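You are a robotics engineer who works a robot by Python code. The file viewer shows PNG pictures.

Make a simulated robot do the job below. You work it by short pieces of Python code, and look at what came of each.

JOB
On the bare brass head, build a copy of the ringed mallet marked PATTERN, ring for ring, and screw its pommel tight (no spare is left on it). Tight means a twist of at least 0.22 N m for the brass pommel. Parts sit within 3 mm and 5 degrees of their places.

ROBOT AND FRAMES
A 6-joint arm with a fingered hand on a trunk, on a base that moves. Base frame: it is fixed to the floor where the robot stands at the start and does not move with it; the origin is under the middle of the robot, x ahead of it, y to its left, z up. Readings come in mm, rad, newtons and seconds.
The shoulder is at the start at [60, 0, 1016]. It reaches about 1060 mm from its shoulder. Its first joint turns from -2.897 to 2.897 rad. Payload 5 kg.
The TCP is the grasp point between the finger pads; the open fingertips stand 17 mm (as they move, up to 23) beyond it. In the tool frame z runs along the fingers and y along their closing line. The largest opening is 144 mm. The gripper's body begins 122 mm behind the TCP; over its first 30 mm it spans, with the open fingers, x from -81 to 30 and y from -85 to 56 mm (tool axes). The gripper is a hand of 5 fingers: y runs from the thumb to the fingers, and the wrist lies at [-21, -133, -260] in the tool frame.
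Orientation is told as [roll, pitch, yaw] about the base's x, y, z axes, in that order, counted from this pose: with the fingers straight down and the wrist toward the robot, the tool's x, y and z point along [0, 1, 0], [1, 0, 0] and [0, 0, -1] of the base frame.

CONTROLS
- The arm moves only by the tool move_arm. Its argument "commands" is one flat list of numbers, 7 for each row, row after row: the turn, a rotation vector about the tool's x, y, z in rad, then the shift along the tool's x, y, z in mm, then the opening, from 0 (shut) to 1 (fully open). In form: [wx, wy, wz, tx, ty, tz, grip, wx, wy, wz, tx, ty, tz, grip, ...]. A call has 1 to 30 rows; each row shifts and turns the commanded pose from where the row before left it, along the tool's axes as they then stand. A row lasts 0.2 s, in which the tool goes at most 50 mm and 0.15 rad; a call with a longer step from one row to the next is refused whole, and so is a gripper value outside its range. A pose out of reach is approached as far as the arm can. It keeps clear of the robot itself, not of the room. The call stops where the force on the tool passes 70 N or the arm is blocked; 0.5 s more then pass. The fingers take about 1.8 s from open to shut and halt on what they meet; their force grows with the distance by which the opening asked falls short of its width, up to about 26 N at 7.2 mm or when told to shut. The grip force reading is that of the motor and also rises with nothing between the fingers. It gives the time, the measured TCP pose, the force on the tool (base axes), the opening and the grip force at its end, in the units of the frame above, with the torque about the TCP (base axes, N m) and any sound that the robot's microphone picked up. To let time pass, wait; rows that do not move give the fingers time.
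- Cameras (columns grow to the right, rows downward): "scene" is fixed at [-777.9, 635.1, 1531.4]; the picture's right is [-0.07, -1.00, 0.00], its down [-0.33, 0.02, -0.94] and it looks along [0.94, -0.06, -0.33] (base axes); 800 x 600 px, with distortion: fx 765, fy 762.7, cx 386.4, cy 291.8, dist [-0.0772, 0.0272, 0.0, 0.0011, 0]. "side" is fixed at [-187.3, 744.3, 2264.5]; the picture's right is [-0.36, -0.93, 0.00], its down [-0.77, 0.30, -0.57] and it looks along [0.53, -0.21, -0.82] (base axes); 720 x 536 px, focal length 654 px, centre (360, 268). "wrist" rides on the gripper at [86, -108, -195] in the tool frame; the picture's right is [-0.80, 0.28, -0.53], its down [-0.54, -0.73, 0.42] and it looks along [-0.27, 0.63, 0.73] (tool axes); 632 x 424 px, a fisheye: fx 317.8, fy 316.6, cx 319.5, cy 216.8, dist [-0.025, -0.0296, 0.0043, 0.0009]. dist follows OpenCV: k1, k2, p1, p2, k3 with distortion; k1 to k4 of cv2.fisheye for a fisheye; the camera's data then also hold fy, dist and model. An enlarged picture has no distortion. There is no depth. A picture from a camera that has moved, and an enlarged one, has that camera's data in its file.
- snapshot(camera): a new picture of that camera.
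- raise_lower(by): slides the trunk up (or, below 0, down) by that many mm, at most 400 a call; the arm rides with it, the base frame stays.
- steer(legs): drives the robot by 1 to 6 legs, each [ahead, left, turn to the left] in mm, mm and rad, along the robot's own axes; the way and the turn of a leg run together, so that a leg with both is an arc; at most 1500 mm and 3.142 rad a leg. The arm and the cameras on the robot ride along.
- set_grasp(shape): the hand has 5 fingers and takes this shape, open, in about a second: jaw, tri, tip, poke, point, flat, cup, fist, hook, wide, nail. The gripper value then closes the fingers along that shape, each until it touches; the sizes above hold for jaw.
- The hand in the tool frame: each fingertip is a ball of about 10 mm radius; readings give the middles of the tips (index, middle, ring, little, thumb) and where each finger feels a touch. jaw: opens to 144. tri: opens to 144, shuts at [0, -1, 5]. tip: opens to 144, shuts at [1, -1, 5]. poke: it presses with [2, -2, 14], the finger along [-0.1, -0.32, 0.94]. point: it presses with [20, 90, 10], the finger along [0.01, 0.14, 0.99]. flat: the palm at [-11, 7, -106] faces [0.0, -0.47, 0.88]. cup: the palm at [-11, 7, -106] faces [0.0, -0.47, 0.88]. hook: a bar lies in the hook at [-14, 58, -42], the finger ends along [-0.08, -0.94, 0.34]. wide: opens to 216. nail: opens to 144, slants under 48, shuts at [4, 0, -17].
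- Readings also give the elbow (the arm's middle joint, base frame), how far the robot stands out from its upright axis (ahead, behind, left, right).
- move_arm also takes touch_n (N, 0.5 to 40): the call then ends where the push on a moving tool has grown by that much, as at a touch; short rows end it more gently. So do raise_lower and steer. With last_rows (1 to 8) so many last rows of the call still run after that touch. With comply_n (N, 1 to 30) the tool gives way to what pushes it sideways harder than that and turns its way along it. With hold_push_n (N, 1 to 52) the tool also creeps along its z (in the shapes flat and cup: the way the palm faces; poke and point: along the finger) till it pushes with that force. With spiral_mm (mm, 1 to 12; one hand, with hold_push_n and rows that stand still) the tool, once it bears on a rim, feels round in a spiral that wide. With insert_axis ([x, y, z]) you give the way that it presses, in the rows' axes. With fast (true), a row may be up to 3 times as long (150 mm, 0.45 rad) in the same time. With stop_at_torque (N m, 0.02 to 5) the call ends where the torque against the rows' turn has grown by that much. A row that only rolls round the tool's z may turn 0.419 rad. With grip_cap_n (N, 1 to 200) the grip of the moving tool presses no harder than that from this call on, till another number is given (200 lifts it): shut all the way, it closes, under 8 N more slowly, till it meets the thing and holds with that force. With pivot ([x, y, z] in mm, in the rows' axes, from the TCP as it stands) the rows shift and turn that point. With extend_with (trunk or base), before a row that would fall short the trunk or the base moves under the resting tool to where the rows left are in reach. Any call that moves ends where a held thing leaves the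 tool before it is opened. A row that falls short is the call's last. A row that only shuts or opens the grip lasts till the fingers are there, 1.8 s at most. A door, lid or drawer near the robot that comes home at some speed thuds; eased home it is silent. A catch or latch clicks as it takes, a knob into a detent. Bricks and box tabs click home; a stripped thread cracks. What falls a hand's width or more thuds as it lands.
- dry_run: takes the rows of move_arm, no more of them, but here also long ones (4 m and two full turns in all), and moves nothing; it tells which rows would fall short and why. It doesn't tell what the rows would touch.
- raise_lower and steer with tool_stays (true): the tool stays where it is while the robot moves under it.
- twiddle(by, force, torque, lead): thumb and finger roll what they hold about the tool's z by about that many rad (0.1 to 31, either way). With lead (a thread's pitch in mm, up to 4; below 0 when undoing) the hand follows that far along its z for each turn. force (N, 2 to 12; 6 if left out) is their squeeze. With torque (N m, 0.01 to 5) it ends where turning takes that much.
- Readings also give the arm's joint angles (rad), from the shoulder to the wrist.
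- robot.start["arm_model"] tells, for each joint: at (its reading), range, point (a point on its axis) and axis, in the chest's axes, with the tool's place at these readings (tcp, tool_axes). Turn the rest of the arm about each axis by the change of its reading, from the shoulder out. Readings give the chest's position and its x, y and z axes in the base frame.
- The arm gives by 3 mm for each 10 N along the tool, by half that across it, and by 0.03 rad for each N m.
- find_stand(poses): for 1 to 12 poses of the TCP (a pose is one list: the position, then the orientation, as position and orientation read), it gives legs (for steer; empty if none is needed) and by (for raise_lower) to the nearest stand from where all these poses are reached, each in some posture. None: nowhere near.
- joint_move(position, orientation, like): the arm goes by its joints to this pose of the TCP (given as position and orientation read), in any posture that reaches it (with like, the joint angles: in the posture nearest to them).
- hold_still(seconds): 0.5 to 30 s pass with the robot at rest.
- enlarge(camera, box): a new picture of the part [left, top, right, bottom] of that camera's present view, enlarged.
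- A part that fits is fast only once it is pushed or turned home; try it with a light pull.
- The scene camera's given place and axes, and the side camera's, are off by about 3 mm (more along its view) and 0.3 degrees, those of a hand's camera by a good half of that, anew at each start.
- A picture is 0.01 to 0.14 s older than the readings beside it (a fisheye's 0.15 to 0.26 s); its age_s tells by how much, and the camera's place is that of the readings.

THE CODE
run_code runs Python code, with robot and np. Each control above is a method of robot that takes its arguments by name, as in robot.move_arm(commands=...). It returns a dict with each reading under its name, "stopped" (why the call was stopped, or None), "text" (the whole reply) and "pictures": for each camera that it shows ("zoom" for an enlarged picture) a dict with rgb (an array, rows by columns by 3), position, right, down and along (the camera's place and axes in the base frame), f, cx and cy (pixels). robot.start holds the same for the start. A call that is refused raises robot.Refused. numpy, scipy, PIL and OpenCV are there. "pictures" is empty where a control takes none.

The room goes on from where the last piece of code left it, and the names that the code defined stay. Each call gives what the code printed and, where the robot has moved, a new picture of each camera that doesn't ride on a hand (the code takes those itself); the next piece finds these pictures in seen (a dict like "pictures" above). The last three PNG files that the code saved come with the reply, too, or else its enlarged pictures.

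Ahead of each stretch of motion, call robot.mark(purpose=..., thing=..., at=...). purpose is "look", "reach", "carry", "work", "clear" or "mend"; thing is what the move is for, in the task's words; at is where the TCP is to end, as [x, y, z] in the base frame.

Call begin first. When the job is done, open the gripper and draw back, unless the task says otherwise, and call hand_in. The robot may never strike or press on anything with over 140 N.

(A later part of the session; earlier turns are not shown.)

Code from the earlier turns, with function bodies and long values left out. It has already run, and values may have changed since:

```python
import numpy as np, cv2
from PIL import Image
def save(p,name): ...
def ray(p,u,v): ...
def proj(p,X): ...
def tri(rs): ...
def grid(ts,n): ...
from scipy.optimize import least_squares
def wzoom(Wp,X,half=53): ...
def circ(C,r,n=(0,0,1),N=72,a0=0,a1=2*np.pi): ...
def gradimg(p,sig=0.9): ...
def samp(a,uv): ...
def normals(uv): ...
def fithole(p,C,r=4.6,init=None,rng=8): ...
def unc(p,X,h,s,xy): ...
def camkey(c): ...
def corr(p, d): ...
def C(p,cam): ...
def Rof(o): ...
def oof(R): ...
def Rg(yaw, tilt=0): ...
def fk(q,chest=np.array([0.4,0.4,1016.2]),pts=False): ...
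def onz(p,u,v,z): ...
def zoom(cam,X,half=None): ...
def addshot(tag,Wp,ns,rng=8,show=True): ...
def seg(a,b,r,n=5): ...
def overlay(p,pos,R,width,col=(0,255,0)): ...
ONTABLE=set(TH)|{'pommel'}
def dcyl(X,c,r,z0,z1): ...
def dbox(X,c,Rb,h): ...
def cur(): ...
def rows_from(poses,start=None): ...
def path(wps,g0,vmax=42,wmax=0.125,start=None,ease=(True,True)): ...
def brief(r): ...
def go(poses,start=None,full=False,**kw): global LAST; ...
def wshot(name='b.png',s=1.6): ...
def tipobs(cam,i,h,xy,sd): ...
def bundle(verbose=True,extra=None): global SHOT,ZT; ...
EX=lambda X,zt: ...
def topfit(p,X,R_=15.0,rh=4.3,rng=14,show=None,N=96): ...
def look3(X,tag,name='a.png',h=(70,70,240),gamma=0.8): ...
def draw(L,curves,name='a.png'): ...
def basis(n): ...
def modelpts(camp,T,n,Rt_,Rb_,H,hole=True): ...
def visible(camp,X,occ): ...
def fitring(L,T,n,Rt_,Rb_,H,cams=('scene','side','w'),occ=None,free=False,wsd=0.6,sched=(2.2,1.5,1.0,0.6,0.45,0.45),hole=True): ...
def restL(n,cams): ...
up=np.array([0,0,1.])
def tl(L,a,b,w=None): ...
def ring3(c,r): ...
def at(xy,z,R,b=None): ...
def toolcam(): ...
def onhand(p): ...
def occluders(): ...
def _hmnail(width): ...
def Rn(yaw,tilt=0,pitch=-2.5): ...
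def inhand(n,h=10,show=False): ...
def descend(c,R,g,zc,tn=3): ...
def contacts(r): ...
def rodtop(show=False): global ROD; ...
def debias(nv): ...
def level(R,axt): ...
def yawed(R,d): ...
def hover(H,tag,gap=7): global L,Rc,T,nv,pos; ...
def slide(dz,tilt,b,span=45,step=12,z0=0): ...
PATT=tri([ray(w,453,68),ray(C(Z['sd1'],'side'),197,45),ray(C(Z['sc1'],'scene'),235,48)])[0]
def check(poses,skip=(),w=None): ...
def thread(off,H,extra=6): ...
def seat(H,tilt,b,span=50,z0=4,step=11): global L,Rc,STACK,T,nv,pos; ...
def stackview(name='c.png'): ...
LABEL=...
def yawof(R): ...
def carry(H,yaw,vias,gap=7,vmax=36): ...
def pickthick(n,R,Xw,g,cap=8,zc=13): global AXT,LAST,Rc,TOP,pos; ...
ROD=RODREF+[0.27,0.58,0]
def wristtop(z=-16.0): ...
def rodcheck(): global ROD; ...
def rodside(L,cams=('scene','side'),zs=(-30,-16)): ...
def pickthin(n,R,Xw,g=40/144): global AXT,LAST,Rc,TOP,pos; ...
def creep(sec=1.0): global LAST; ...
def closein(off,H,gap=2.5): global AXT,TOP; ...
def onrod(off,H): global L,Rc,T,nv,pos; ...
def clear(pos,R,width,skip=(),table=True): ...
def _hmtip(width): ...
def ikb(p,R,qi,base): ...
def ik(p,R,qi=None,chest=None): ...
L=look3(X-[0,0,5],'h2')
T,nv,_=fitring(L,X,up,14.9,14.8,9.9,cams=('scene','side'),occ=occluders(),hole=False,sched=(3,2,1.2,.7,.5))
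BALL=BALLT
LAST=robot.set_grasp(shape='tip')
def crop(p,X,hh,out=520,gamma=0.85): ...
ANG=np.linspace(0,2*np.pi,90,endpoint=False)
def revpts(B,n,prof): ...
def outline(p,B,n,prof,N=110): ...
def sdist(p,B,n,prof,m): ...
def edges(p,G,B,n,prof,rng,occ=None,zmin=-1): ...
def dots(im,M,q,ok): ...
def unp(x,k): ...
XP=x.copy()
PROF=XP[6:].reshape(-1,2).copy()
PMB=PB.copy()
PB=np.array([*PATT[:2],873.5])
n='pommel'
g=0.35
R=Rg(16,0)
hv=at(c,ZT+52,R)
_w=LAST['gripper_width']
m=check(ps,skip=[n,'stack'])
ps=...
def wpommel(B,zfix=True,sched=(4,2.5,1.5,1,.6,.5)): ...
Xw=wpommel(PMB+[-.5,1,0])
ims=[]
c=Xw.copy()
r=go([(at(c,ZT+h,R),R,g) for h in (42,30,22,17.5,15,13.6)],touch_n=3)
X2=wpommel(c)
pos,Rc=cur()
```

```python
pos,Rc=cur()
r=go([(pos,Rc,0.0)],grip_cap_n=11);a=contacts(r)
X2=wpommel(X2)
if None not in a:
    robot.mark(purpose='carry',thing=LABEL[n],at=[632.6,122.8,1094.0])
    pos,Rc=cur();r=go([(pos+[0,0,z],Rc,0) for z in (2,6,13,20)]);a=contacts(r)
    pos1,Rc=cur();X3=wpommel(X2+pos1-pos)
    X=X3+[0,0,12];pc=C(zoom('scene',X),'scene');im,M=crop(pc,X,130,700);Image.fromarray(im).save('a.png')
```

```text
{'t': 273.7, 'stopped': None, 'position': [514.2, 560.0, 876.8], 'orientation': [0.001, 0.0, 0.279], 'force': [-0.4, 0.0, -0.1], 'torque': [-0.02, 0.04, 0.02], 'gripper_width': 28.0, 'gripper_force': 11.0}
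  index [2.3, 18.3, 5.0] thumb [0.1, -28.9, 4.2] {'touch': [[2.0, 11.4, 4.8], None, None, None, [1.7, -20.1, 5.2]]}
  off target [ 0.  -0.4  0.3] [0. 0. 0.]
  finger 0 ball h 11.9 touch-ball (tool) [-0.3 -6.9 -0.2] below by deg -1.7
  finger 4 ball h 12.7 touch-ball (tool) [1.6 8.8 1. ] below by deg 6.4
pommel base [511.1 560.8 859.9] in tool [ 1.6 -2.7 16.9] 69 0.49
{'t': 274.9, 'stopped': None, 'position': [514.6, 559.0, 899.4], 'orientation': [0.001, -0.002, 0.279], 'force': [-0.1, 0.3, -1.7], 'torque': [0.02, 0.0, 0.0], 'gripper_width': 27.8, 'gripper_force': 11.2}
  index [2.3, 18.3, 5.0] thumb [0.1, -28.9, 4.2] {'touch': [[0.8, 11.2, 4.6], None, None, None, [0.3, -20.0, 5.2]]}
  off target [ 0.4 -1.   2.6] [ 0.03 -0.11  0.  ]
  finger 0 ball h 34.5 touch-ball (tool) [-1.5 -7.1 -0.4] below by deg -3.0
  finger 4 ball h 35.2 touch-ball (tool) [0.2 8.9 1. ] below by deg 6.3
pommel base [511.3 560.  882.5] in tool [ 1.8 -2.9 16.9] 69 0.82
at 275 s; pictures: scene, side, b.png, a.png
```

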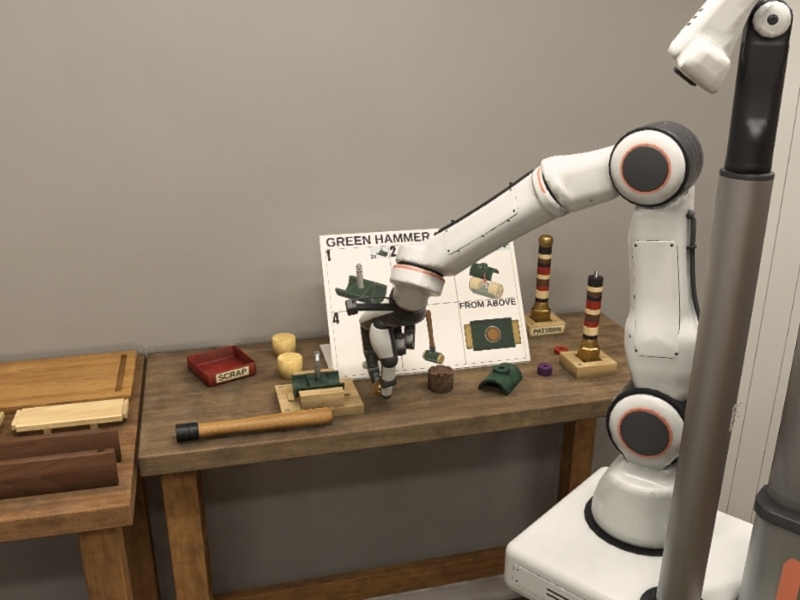

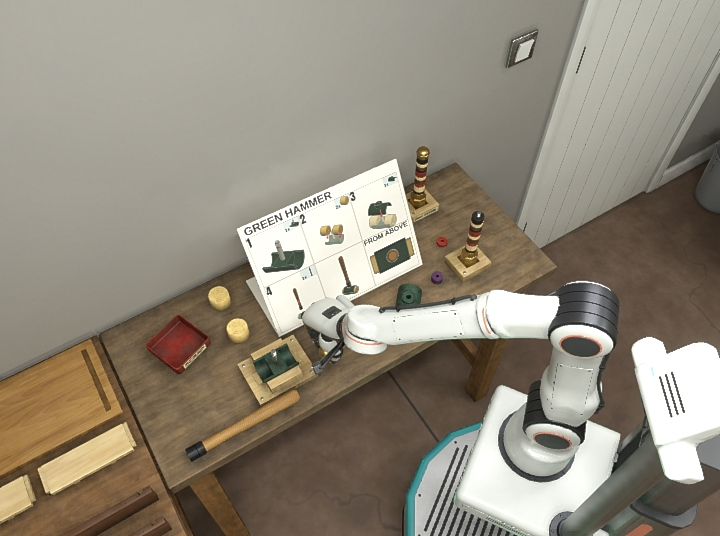

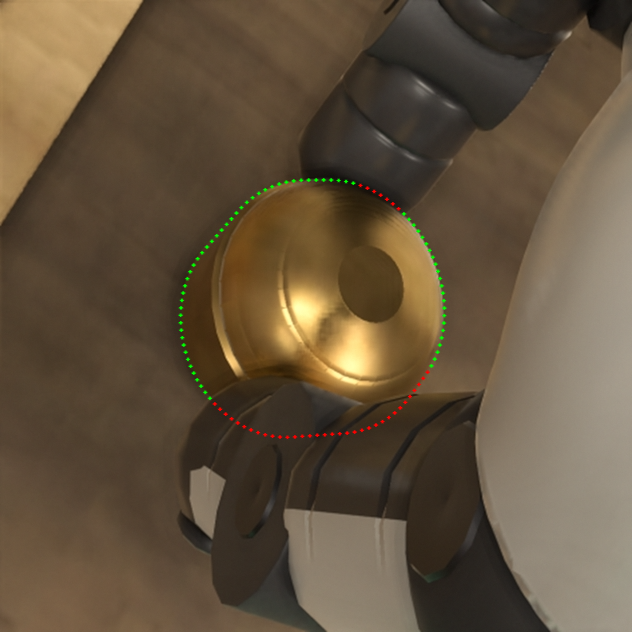

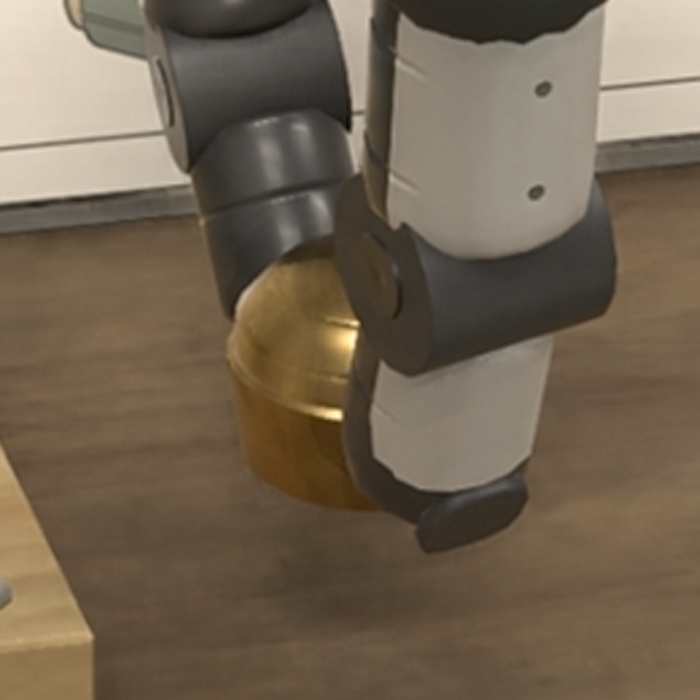

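```python
ONTABLE.discard('pommel')
pos,Rc=cur();BOT=np.array([1.2,-2.2,18.0]);AXT=Rc.T@up
def fitpom(L,B,n0,cams=('scene','side','w'),sched=(3,2,1.3,.8,.5,.45),wsd=1.0,zmin=-1,tsd=.05):
    G={c:gradimg(L[c],1.0) for c in cams};occ=occluders();x=np.r_[B,n0[0]/n0[2],n0[1]/n0[2],0,0,0];x00=x.copy()
    def un(x,c):
        v=np.array([x[3],x[4],1.]);return x[:3]+(x[5:8] if c=='w' else 0),v/np.linalg.norm(v),PROF
    for rng in sched:
        ms={c:edges(L[c],G[c],*un(x,c),rng,occ,zmin) for c in cams}
        f=lambda x:np.concatenate([sdist(L[c],*un(x,c),ms[c][0][ms[c][1]])/ms[c][2]/.15 for c in cams]+[x[5:8]/wsd*3,(x[3:5]-x00[3:5])/tsd])
        s=least_squares(f,x,loss='cauchy',f_scale=max(1,rng*1.5),x_scale=[1,1,1,.05,.05,1,1,1]);x=s.x
    ts=[]
    for c in cams:
        B_,n_,_=un(x,c);im=dots(L[c+'im'].copy(),L[c+'M'],outline(L[c],B_,n_,PROF)[0],ms[c][1])
        e1,e2,_=basis(n_)
        for q in proj(L[c],np.vstack([circ(ROD,3,N=12),[B_+25.05*n_+4.3*(np.cos(t)*e1+np.sin(t)*e2) for t in ANG[::6]]])): cv2.circle(im,tuple(np.round((L[c+'M']@[*q,1])*16).astype(int)),16,(255,0,255),-1,cv2.LINE_AA,4)
        ts.append(im)
    Image.fromarray(np.hstack(ts)).save('a.png')
    print('base',x[:3].round(2),'lean deg',np.degrees(x[3:5]).round(2),'wrist off',x[5:].round(2),[int(ms[c][1].sum()) for c in cams],np.median(np.abs(s.fun)).round(2))
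    return un(x,'scene')[:2]
def hoverp(**kw):
    global L,Bp,nv
    pos,Rc=cur();X=pos+Rc@BOT;L=look3(X+[0,0,7],'hp',h=(80,80,240));Bp,nv=fitpom(L,X,Rc@AXT,**kw)
    print('rod - base',(ROD-Bp).round(2),'base in tool',((Bp-pos)@Rc).round(1));return ROD-Bp
ROD=np.array([632.6,122.78,1076.15])
Rr=level(yawed(Rc,45-yawof(Rc)),AXT);tgt=ROD+[0,0,8]-Rr@BOT
ps=path([(pos+[0,-6,55],yawed(Rc,1),0),(np.array([540,430,1060.]),yawed(Rc,8),0),(np.array([590,240,tgt[2]+5]),yawed(Rc,21),0),(tgt,Rr,0)],0,vmax=36)
print('part-rod',min(dcyl(np.array([p+R_@BOT]),ROD,4+17,800,ROD[2])[0] for p,R_,_ in ps))
if check(ps,w=28)>4:
    r=go(ps);contacts(r);off=hoverp()
```

```text
part-rod 8.0
18 rows; clear [(16.3, 'rod'), (23.0, 'stack'), (33.4, 'jig'), (57.2, 'vice'), (61.9, 'plug')] max dq 0.23 ikerr 0.0 min|q6| 0.64 q [ 1.16 -0.02  0.    1.7   0.2   1.49 -1.77] end width 24
{'t': 279.7, 'stopped': None, 'position': [634.5, 124.2, 1103.7], 'orientation': [-0.003, 0.0, 0.785], 'force': [-0.9, -0.2, -0.9], 'torque': [0.0, 0.0, 0.03], 'gripper_width': 25.5, 'gripper_force': 10.4}
  index [0.9, 19.2, 6.8] thumb [0.1, -28.0, 4.0] {'touch': [[0.7, 11.9, 5.9], None, None, None, [1.3, -19.9, 6.2]]}
  off target [-0.5  0.8  1.5] [-0.24 -0.08 -0.02]
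  finger 0 ball h 237.0 touch-ball (tool) [-0.2 -7.3 -0.9] below by deg -7.0
  finger 4 ball h 239.8 touch-ball (tool) [1.2 8.1 2.2] below by deg 15.1
base [ 633.5   121.56 1082.83] lean deg [ 1.3  -1.16] wrist off [-2.54  0.4  -0.04] [75, 76, 59] 0.47
rod - base [-0.9   1.22 -6.68] base in tool [-1.1 -2.6 20.9]
at 280 s; pictures: scene, side, a.png
```

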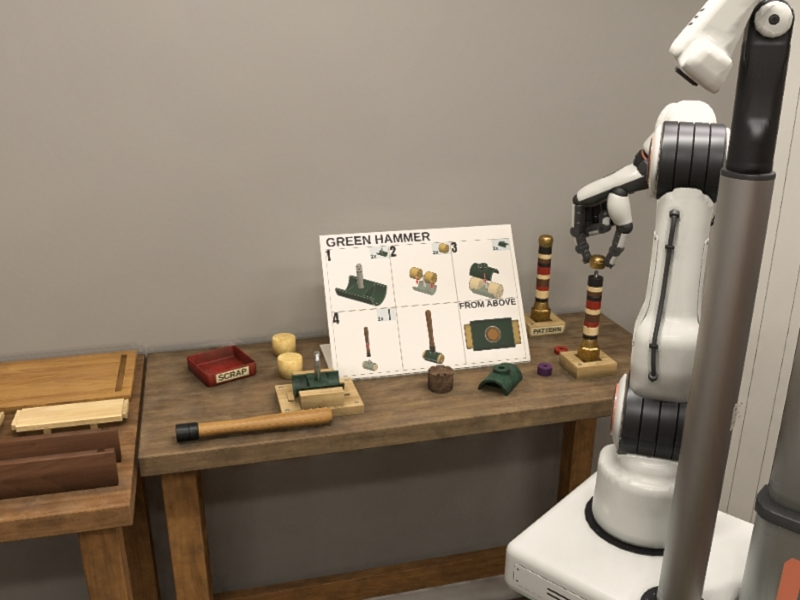

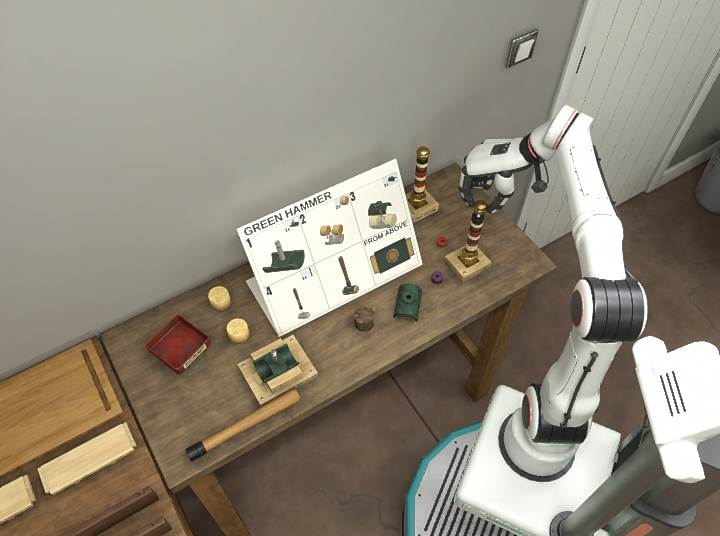

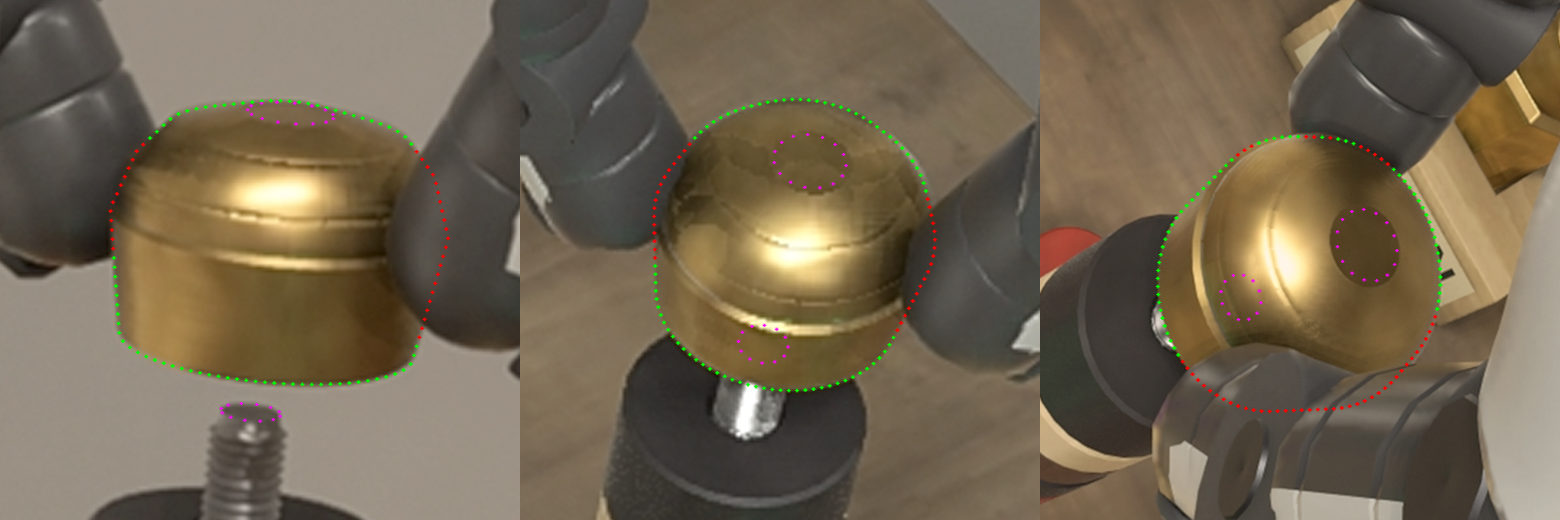

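```python
pos,Rc=cur();BOT=(Bp-pos)@Rc;AXT=Rc.T@nv
d=off+[0,0,1.6]
r=go([(pos+d*[f,f,fz],Rc,0) for f,fz in [(.5,.3),(1,.75),(1,1)]]);contacts(r)
off=hoverp()
```

```text
{'t': 280.8, 'stopped': None, 'position': [632.7, 126.4, 1098.3], 'orientation': [-0.003, 0.0, 0.785], 'force': [-0.3, -0.1, -1.7], 'torque': [0.0, 0.0, -0.02], 'gripper_width': 25.5, 'gripper_force': 11.4}
  index [0.9, 19.2, 6.8] thumb [0.1, -28.0, 4.0] {'touch': [[1.4, 11.7, 5.7], None, None, None, [1.1, -20.2, 6.4]]}
  off target [-0.9  1.  -0.3] [0. 0. 0.]
  finger 0 ball h 231.6 touch-ball (tool) [ 0.5 -7.5 -1.1] below by deg -8.3
  finger 4 ball h 234.4 touch-ball (tool) [1.  7.8 2.4] below by deg 17.0
base [ 632.16  123.58 1077.36] lean deg [ 1.32 -1.96] wrist off [-5.08  0.67  7.5 ] [73, 74, 64] 0.6
rod - base [ 0.44 -0.8  -1.21] base in tool [-1.6 -2.4 20.9]
at 281 s; pictures: scene, side, a.png
```

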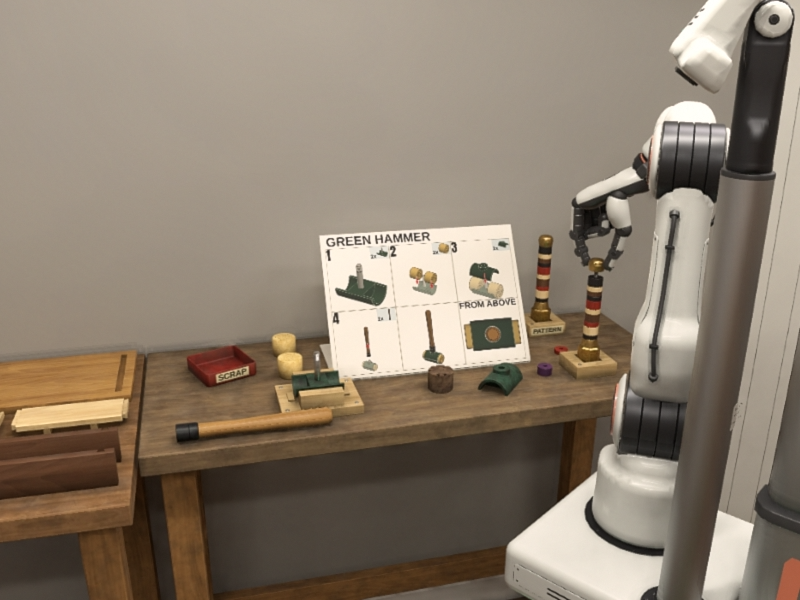

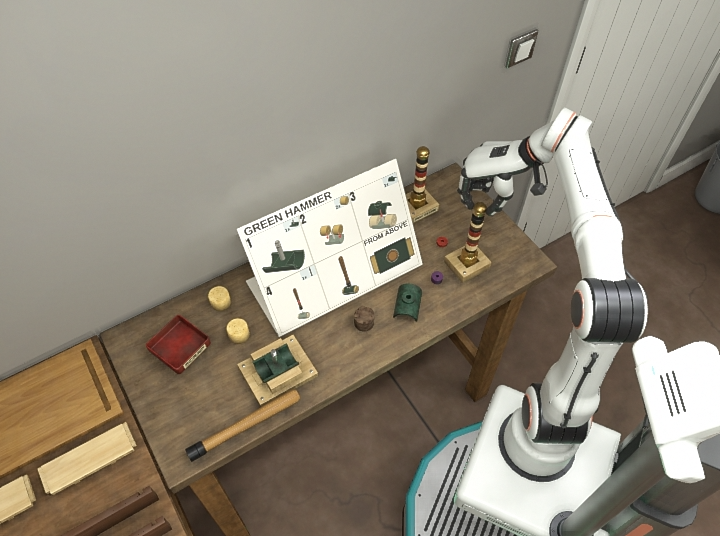

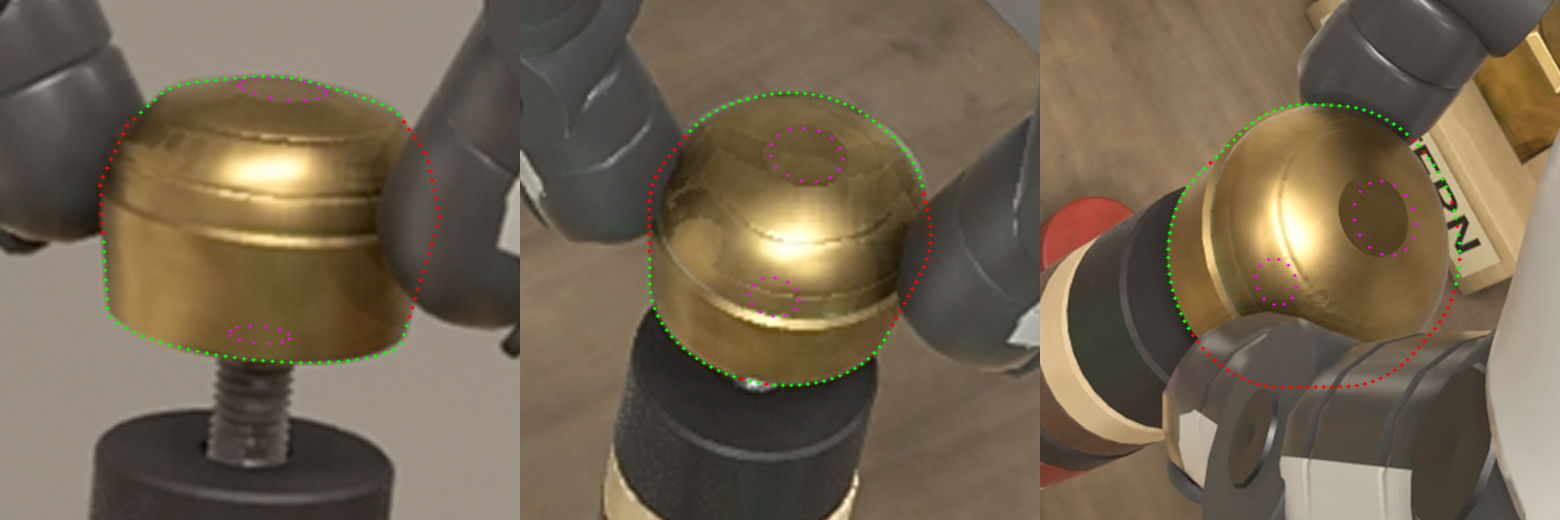

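```python
Bp,nv=fitpom(L,Bp,nv,cams=('scene','side'),sched=(1.3,.8,.5,.45));off=ROD-Bp;print(off.round(2))
pos,Rc=cur();BOT=(Bp-pos)@Rc;AXT=Rc.T@nv;p1=pos+[off[0],off[1],0]
r=go([(p1+[0,0,-z],Rc,0) for z in (0.3,1.0,2.0,3.0,3.0,3.0)]);contacts(r)
off=hoverp(cams=('scene','side'))
```

```text
base [ 632.22  123.5  1077.37] lean deg [ 1.07 -1.52] wrist off [0. 0. 0.] [73, 74] 0.45
[ 0.38 -0.72 -1.22]
{'t': 282.1, 'stopped': None, 'position': [632.6, 126.0, 1094.4], 'orientation': [-0.003, 0.0, 0.785], 'force': [1.1, -0.8, -1.5], 'torque': [0.01, 0.06, -0.02], 'gripper_width': 25.5, 'gripper_force': 11.1}
  index [0.9, 19.2, 6.8] thumb [0.1, -28.0, 4.0] {'touch': [[1.0, 12.0, 6.3], None, None, None, [1.4, -20.2, 6.0]]}
  off target [-0.5  0.3 -0.9] [0. 0. 0.]
  finger 0 ball h 227.7 touch-ball (tool) [ 0.1 -7.2 -0.5] below by deg -4.0
  finger 4 ball h 230.5 touch-ball (tool) [1.3 7.8 2. ] below by deg 14.2
base [ 632.74  122.18 1074.51] lean deg [ 1.26 -1.43] wrist off [0. 0. 0.] [71, 75] 0.44
rod - base [-0.14  0.6   1.64] base in tool [-2.7 -2.6 19.9]
at 282 s; pictures: scene, side, a.png
```

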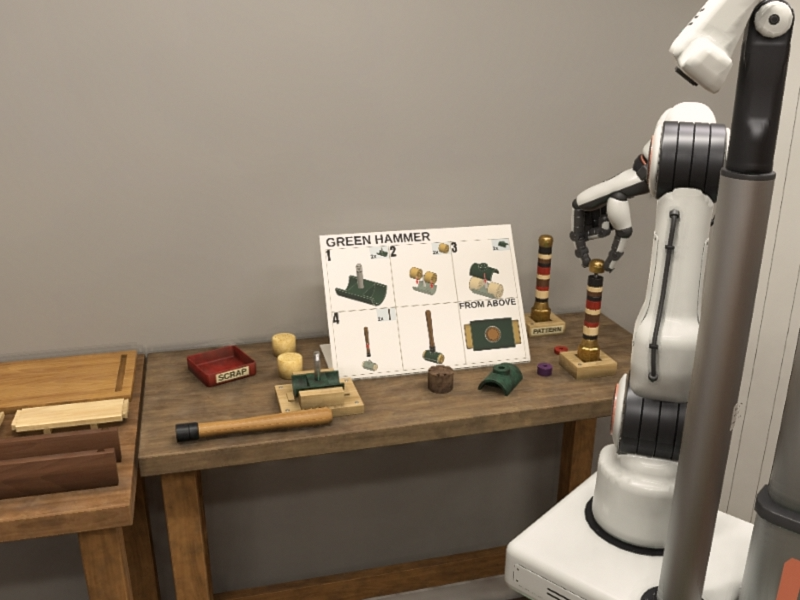

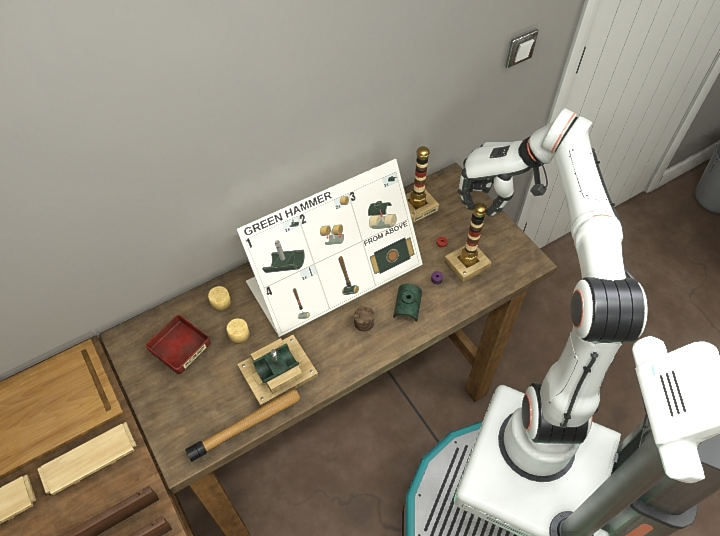

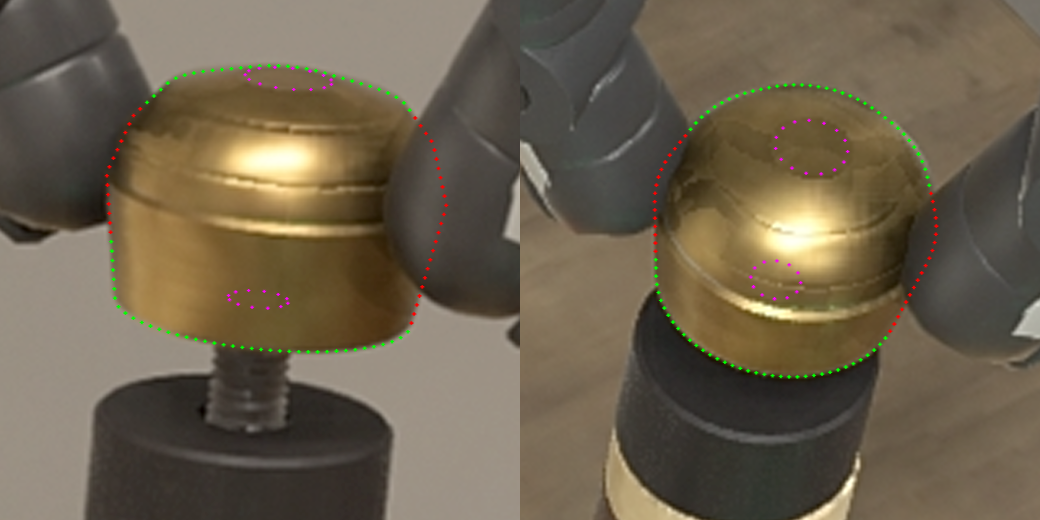

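```python
pos,Rc=cur();p1=pos+[0,0.3,0]
r=go([(p1,Rc,0)]*5,hold_push_n=3,full=True);contacts(r)
off=hoverp(cams=('scene','side'))
```

```text
t: 283.3
position: [632.2, 125.4, 1089.7]
orientation: [-0.003, -0.002, 0.785]
force: [0.3, 1.2, 1.9]
mean force: [0.2, -0.01, -1.15]
torque: [-0.02, 0.05, 0.02]
gripper_width: 25.4
gripper_force: 10.5
shape: tip
fingertips: [[0.9, 19.2, 6.8], [-11.7, -4.5, -84.3], [-34.6, -6.0, -93.0], [-52.2, -7.1, -99.4], [0.1, -28.0, 4.0]]
touch: [[1.6, 11.7, 5.9], -, -, -, [1.4, -20.5, 6.6]]
joint angles: [1.155, -0.028, 0.0, 1.744, 0.218, 1.45, -1.766]
elbow: [174.4, 177.7, 1369.5]
joints allow a turn about the tool's z of: [3.316, -1.047]
trunk travel left (down, up): [-425.0, 165.0]
robot x, y, heading: [102.2, 148.1, 0.756]
stands out: [432.0, 319.0, 319.0, 466.0]
chest position: [103.1, 147.1, 1015.1]
chest axes: [[0.7289, 0.6846, -0.0002], [-0.6846, 0.7289, 0.0005], [0.0004, -0.0002, 1.0]]
  off target [-0.4 -0.9 -4.7] [ 0.08 -0.08 -0.  ]
  finger 0 ball h 223.0 touch-ball (tool) [ 0.7 -7.5 -0.9] below by deg -6.7
  finger 4 ball h 225.7 touch-ball (tool) [1.3 7.5 2.6] below by deg 18.8
base [ 632.63  122.77 1069.79] lean deg [ 0.34 -0.15] wrist off [0. 0. 0.] [70, 75] 0.45
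rod - base [-0.03  0.01  6.36] base in tool [-2.1 -1.6 19.9]
at 283 s; pictures: scene, side, a.png
```

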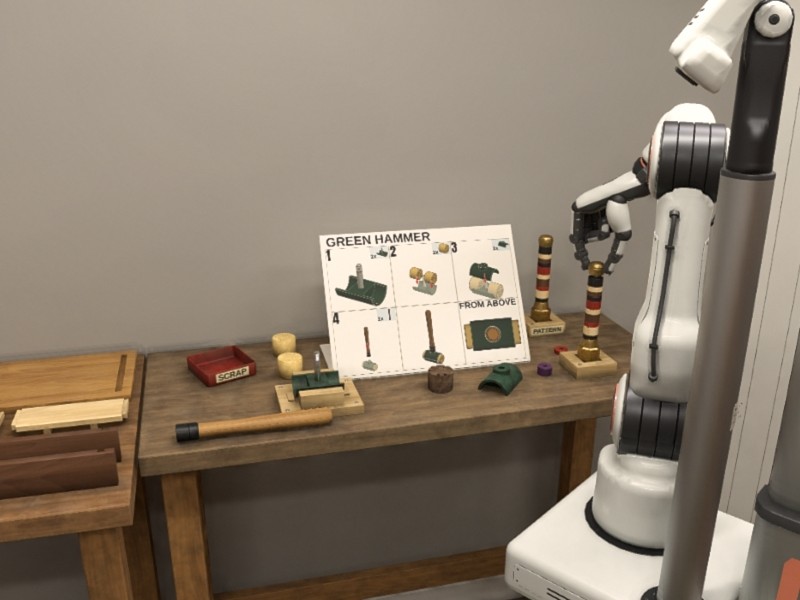

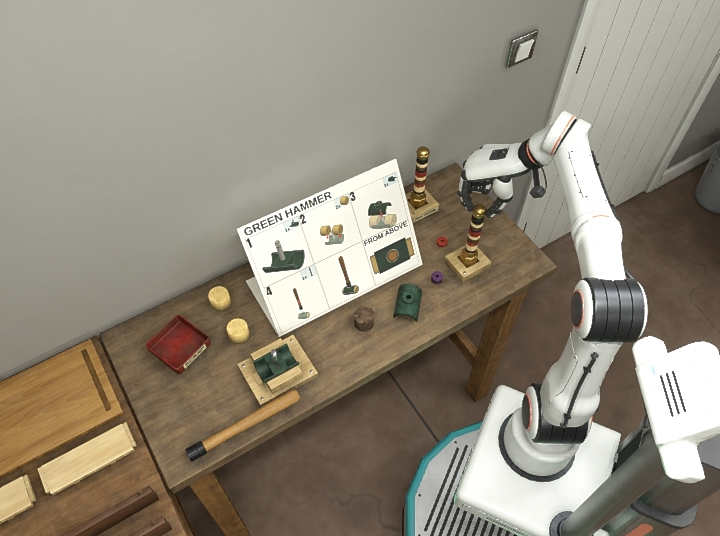

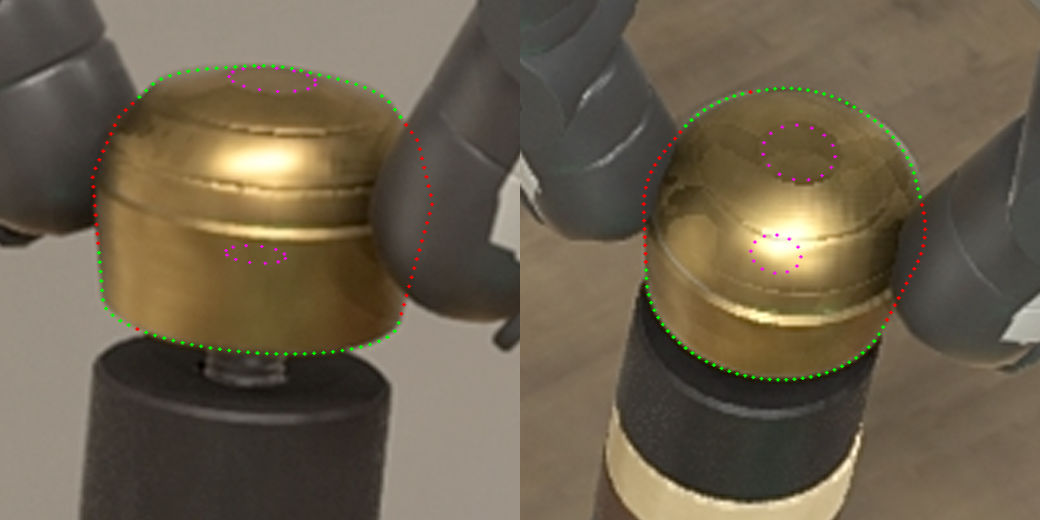

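```python
robot.mark(purpose='work',thing=LABEL['pommel'],at=[632.2,125.4,1083.5])
z_before=Bp[2]
r=robot.twiddle(by=6.3,force=7,torque=0.3,lead=1.25);LAST=r;print(r['text'])
BOT=(np.array([*ROD[:2],z_before-0.8])-cur()[0])@cur()[1];AXT=cur()[1].T@up
off=hoverp(cams=('scene','side'));print('sank',round(z_before-Bp[2],2))
```

```text
t: 303.8
position: [632.9, 124.9, 1086.8]
orientation: [-0.003, 0.0, 0.785]
force: [0.7, 0.2, 0.2]
torque: [-0.02, -0.02, -0.01]
gripper_width: 31.7
gripper_force: 0.1
shape: tip
fingertips: [[8.6, 23.8, 6.1], [-12.3, -4.0, -72.2], [-35.0, -7.8, -82.6], [-52.0, -9.6, -91.3], [-9.3, -29.1, 3.5]]
touch: [-, -, -, -, [-8.3, -19.3, 5.7]]
joint angles: [1.154, -0.026, 0.0, 1.749, 0.222, 1.443, -1.766]
elbow: [172.9, 176.7, 1371.4]
trunk travel left (down, up): [-425.0, 165.0]
robot x, y, heading: [102.2, 148.1, 0.756]
stands out: [433.0, 319.0, 319.0, 466.0]
chest position: [103.1, 147.1, 1015.1]
chest axes: [[0.7289, 0.6846, -0.0001], [-0.6846, 0.7289, 0.0005], [0.0005, -0.0003, 1.0]]
fingers rolled: 6.318
strokes: 10
base [ 632.88  122.88 1068.32] lean deg [ 0.35 -0.53] wrist off [0. 0. 0.] [100, 99] 0.48
rod - base [-0.28 -0.1   7.83] base in tool [-1.4 -1.4 18.5]
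sank 1.47
at 304 s; pictures: scene, side, a.png
```

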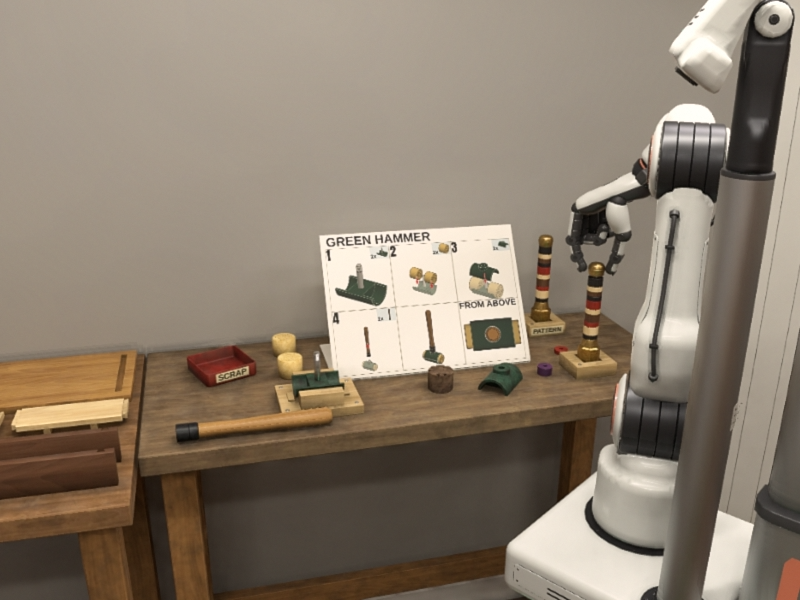

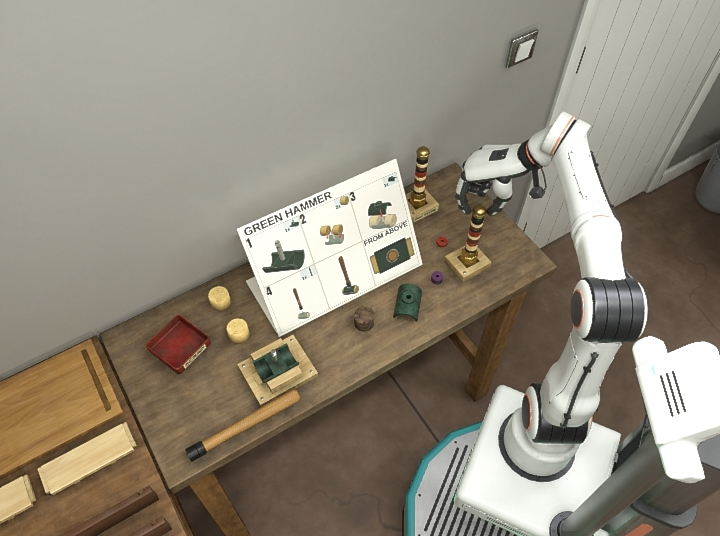

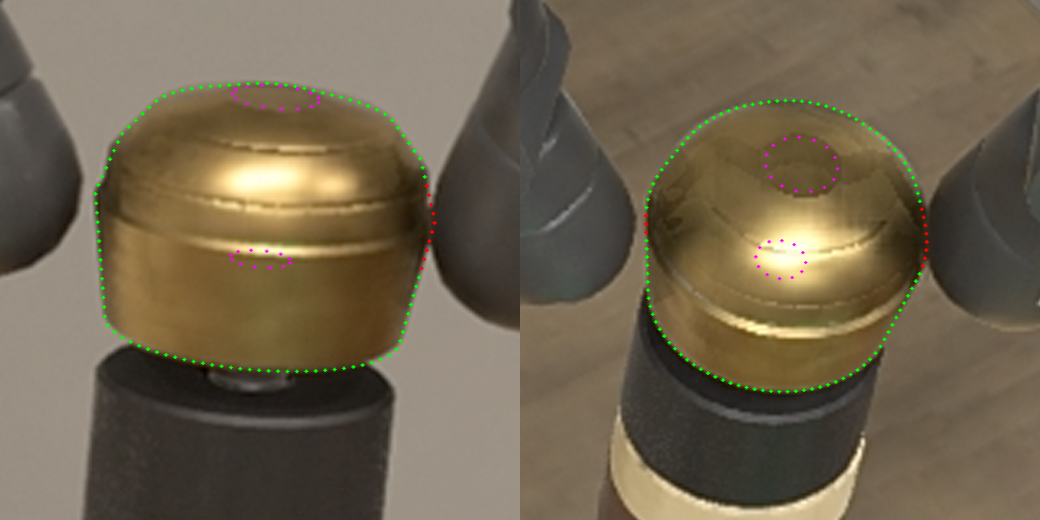

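```python
z_before=Bp[2]
r=robot.twiddle(by=19,force=7,torque=0.3,lead=1.25);LAST=r;print(r['text'])
BOT=(np.array([*ROD[:2],max(1063.4,z_before-r.get('fingers rolled',19)/6.283*1.3)])-cur()[0])@cur()[1];AXT=cur()[1].T@up
off=hoverp(cams=('scene','side'),sched=(2,1.3,.8,.5,.45));print('sank',round(z_before-Bp[2],2))
```

```text
t: 361.5
position: [632.7, 127.8, 1083.9]
orientation: [0.001, 0.0, 0.785]
force: [1.2, -1.3, -0.5]
mean force: [-0.25, -0.89, -0.07]
torque: [-0.01, 0.0, 0.01]
gripper_width: 34.2
gripper_force: 0.0
shape: tip
fingertips: [[10.0, 23.9, 5.0], [-12.3, -4.0, -72.2], [-35.0, -9.3, -82.7], [-51.8, -10.0, -91.8], [-9.8, -29.9, 3.9]]
touch: [-, -, -, -, [-7.0, -19.2, 5.7]]
joint angles: [1.154, -0.026, 0.0, 1.758, 0.227, 1.433, -1.765]
elbow: [172.2, 177.9, 1370.1]
trunk travel left (down, up): [-425.0, 165.0]
robot x, y, heading: [102.2, 148.1, 0.756]
stands out: [434.0, 319.0, 319.0, 467.0]
chest position: [103.1, 147.1, 1015.1]
chest axes: [[0.7289, 0.6846, -0.0001], [-0.6846, 0.7289, 0.0005], [0.0004, -0.0003, 1.0]]
fingers rolled: 18.972
strokes: 28
base [ 631.53  123.47 1063.54] lean deg [ 1.11 -0.14] wrist off [0. 0. 0.] [96, 96] 0.56
rod - base [ 1.07 -0.69 12.61] base in tool [-2.3 -3.9 20.4]
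sank 4.78
at 362 s; pictures: scene, side, a.png
```

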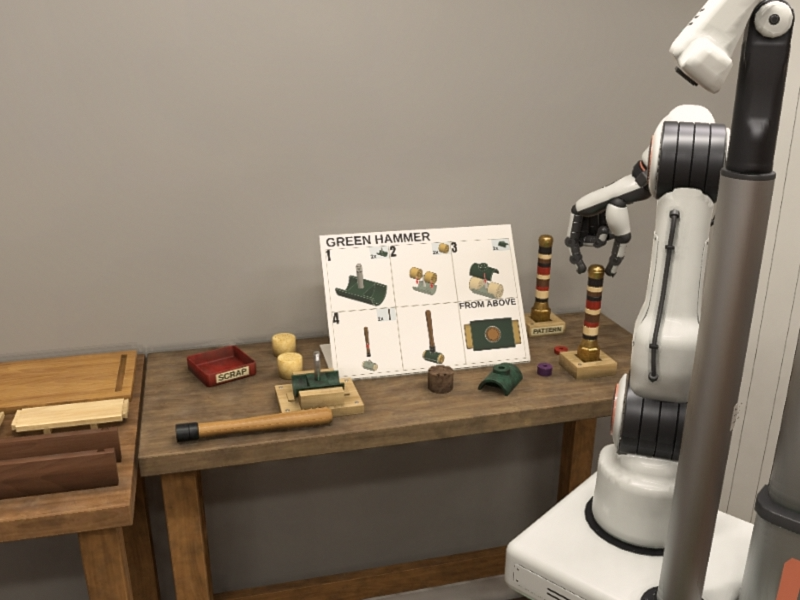

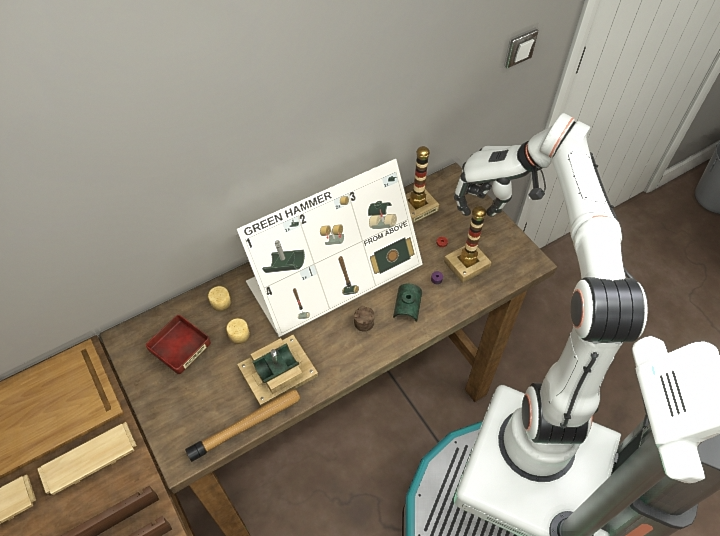

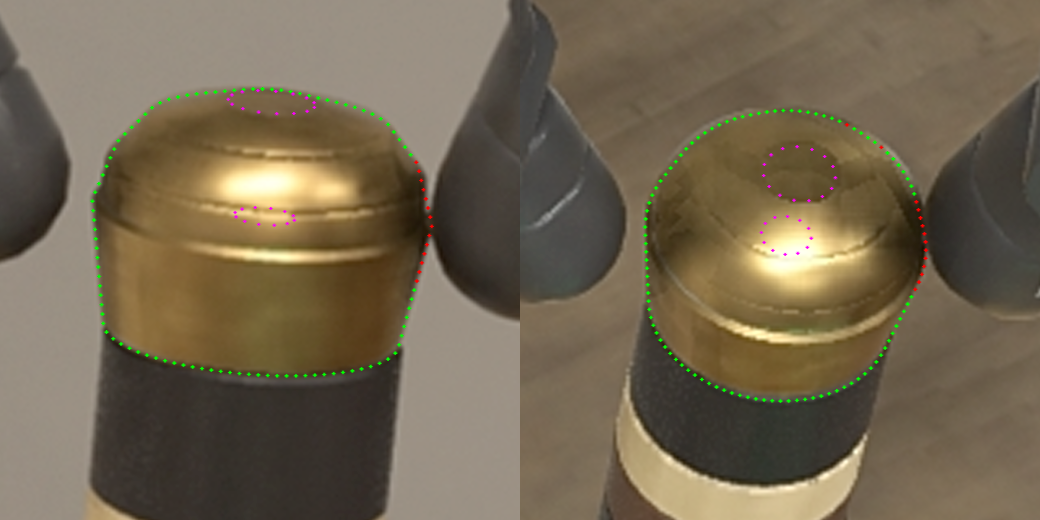

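```python
z_before=Bp[2]
r=robot.twiddle(by=6.3,force=10,torque=0.3,lead=1.5);LAST=r;print(r['text'])
BOT=(np.array([*ROD[:2],1063.2])-cur()[0])@cur()[1];AXT=cur()[1].T@up
off=hoverp(cams=('scene','side'),sched=(2,1.3,.8,.5,.45));print('sank',round(z_before-Bp[2],2))
```

```text
t: 392.4
position: [632.8, 125.5, 1080.5]
orientation: [-0.001, -0.002, 0.782]
force: [0.0, 0.0, 0.4]
mean force: [-0.17, -1.1, 0.02]
torque: [0.02, -0.02, -0.01]
gripper_width: 33.8
gripper_force: 0.1
shape: tip
fingertips: [[8.4, 24.4, 5.6], [-12.1, -5.5, -72.5], [-35.0, -9.3, -82.7], [-51.8, -10.0, -91.8], [-9.5, -27.4, 4.3]]
joint angles: [1.155, -0.026, 0.0, 1.761, 0.229, 1.429, -1.766]
elbow: [172.2, 177.9, 1370.1]
trunk travel left (down, up): [-425.0, 165.0]
robot x, y, heading: [102.2, 148.1, 0.756]
stands out: [433.0, 319.0, 319.0, 467.0]
chest position: [103.1, 147.1, 1015.1]
chest axes: [[0.729, 0.6846, -0.0001], [-0.6846, 0.729, 0.0005], [0.0005, -0.0003, 1.0]]
fingers rolled: 6.283
strokes: 14
base [ 632.49  123.21 1063.28] lean deg [-3.28  0.53] wrist off [0. 0. 0.] [92, 94] 0.57
rod - base [ 0.11 -0.43 12.87] base in tool [-1.4 -1.9 17.2]
sank 0.26
at 392 s; pictures: scene, side, a.png
```

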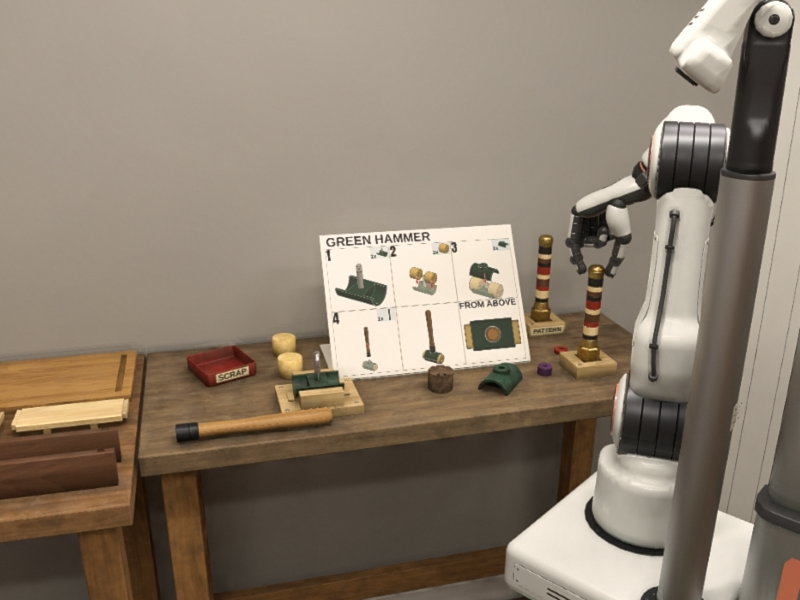

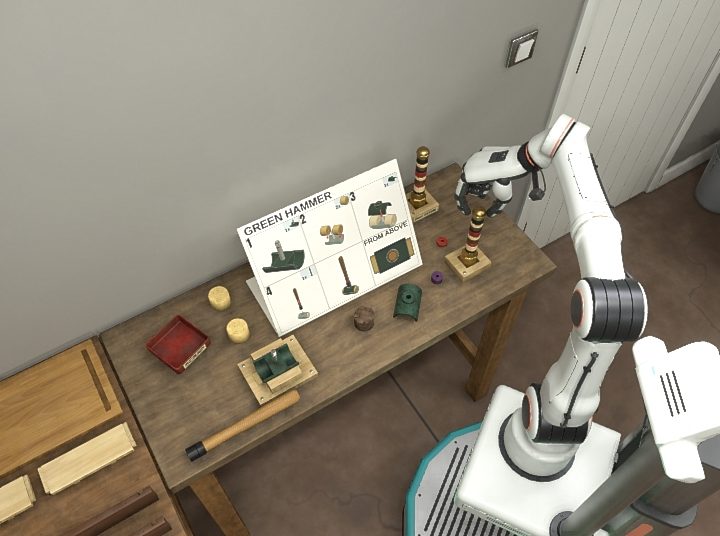

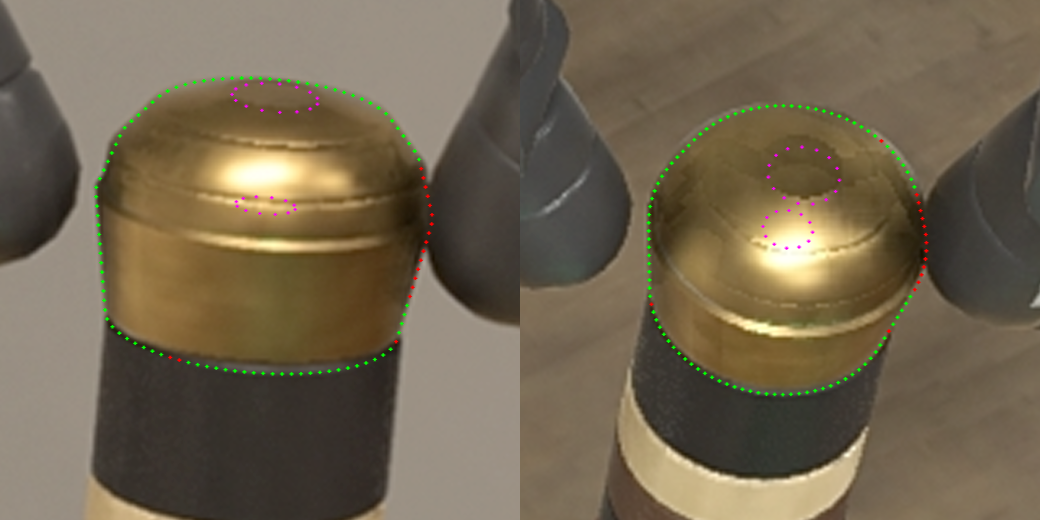

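```python
print({k:v for k,v in r.items() if k not in ('text','pictures')})
def straight():
    ims=[]
    for c0 in (np.array([*XP[3:5]]),ROD[:2]):
        cols=[]
        for zc in (1050,955):
            pc=C(zoom('scene',np.array([*c0,zc])),'scene');v=pc['position'][:2]-c0;v/=np.linalg.norm(v);u=np.array([-v[1],v[0]])
            zz=np.arange(zc+47.5,zc-47.5,-.2);uu=np.arange(-22,22,.2);U,Z=np.meshgrid(uu,zz);Dp=np.sqrt(np.clip(15**2-U**2,0,None))
            X=np.stack([c0[0]+U*u[0]+Dp*v[0],c0[1]+U*u[1]+Dp*v[1],Z],-1).reshape(-1,3);uv=proj(pc,X).reshape(*U.shape,2).astype(np.float32)
            cols.append(cv2.remap(np.asarray(pc['rgb']).astype(np.uint8),uv[...,0],uv[...,1],cv2.INTER_CUBIC))
        ims.append(np.vstack(cols))
    Image.fromarray((255*(np.hstack(ims)/255.)**.8).astype(np.uint8)).save('a.png')
straight();p=stackview('c.png')
Wp=wshot(None);pw=wzoom(onhand(Wp),np.array([*ROD[:2],1070.]));save(pw,'b.png')
```

```text
{'stopped': None, 't': 392.4, 'position': [632.8, 125.5, 1080.5], 'orientation': [-0.001, -0.002, 0.782], 'force': [0.0, 0.0, 0.4], 'mean force': [-0.17, -1.1, 0.02], 'torque': [0.02, -0.02, -0.01], 'gripper_width': 33.8, 'gripper_force': 0.1, 'shape': 'tip', 'fingertips': [[8.4, 24.4, 5.6], [-12.1, -5.5, -72.5], [-35.0, -9.3, -82.7], [-51.8, -10.0, -91.8], [-9.5, -27.4, 4.3]], 'joint angles': [1.155, -0.026, 0.0, 1.761, 0.229, 1.429, -1.766], 'elbow': [172.2, 177.9, 1370.1], 'trunk travel left (down, up)': [-425.0, 165.0], 'robot x, y, heading': [102.2, 148.1, 0.756], 'stands out': [433.0, 319.0, 319.0, 467.0], 'chest position': [103.1, 147.1, 1015.1], 'chest axes': [[0.729, 0.6846, -0.0001], [-0.6846, 0.729, 0.0005], [0.0005, -0.0003, 1.0]], 'fingers rolled': 6.283, 'strokes': 14}
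at 392 s; pictures: a.png, c.png, b.png
```

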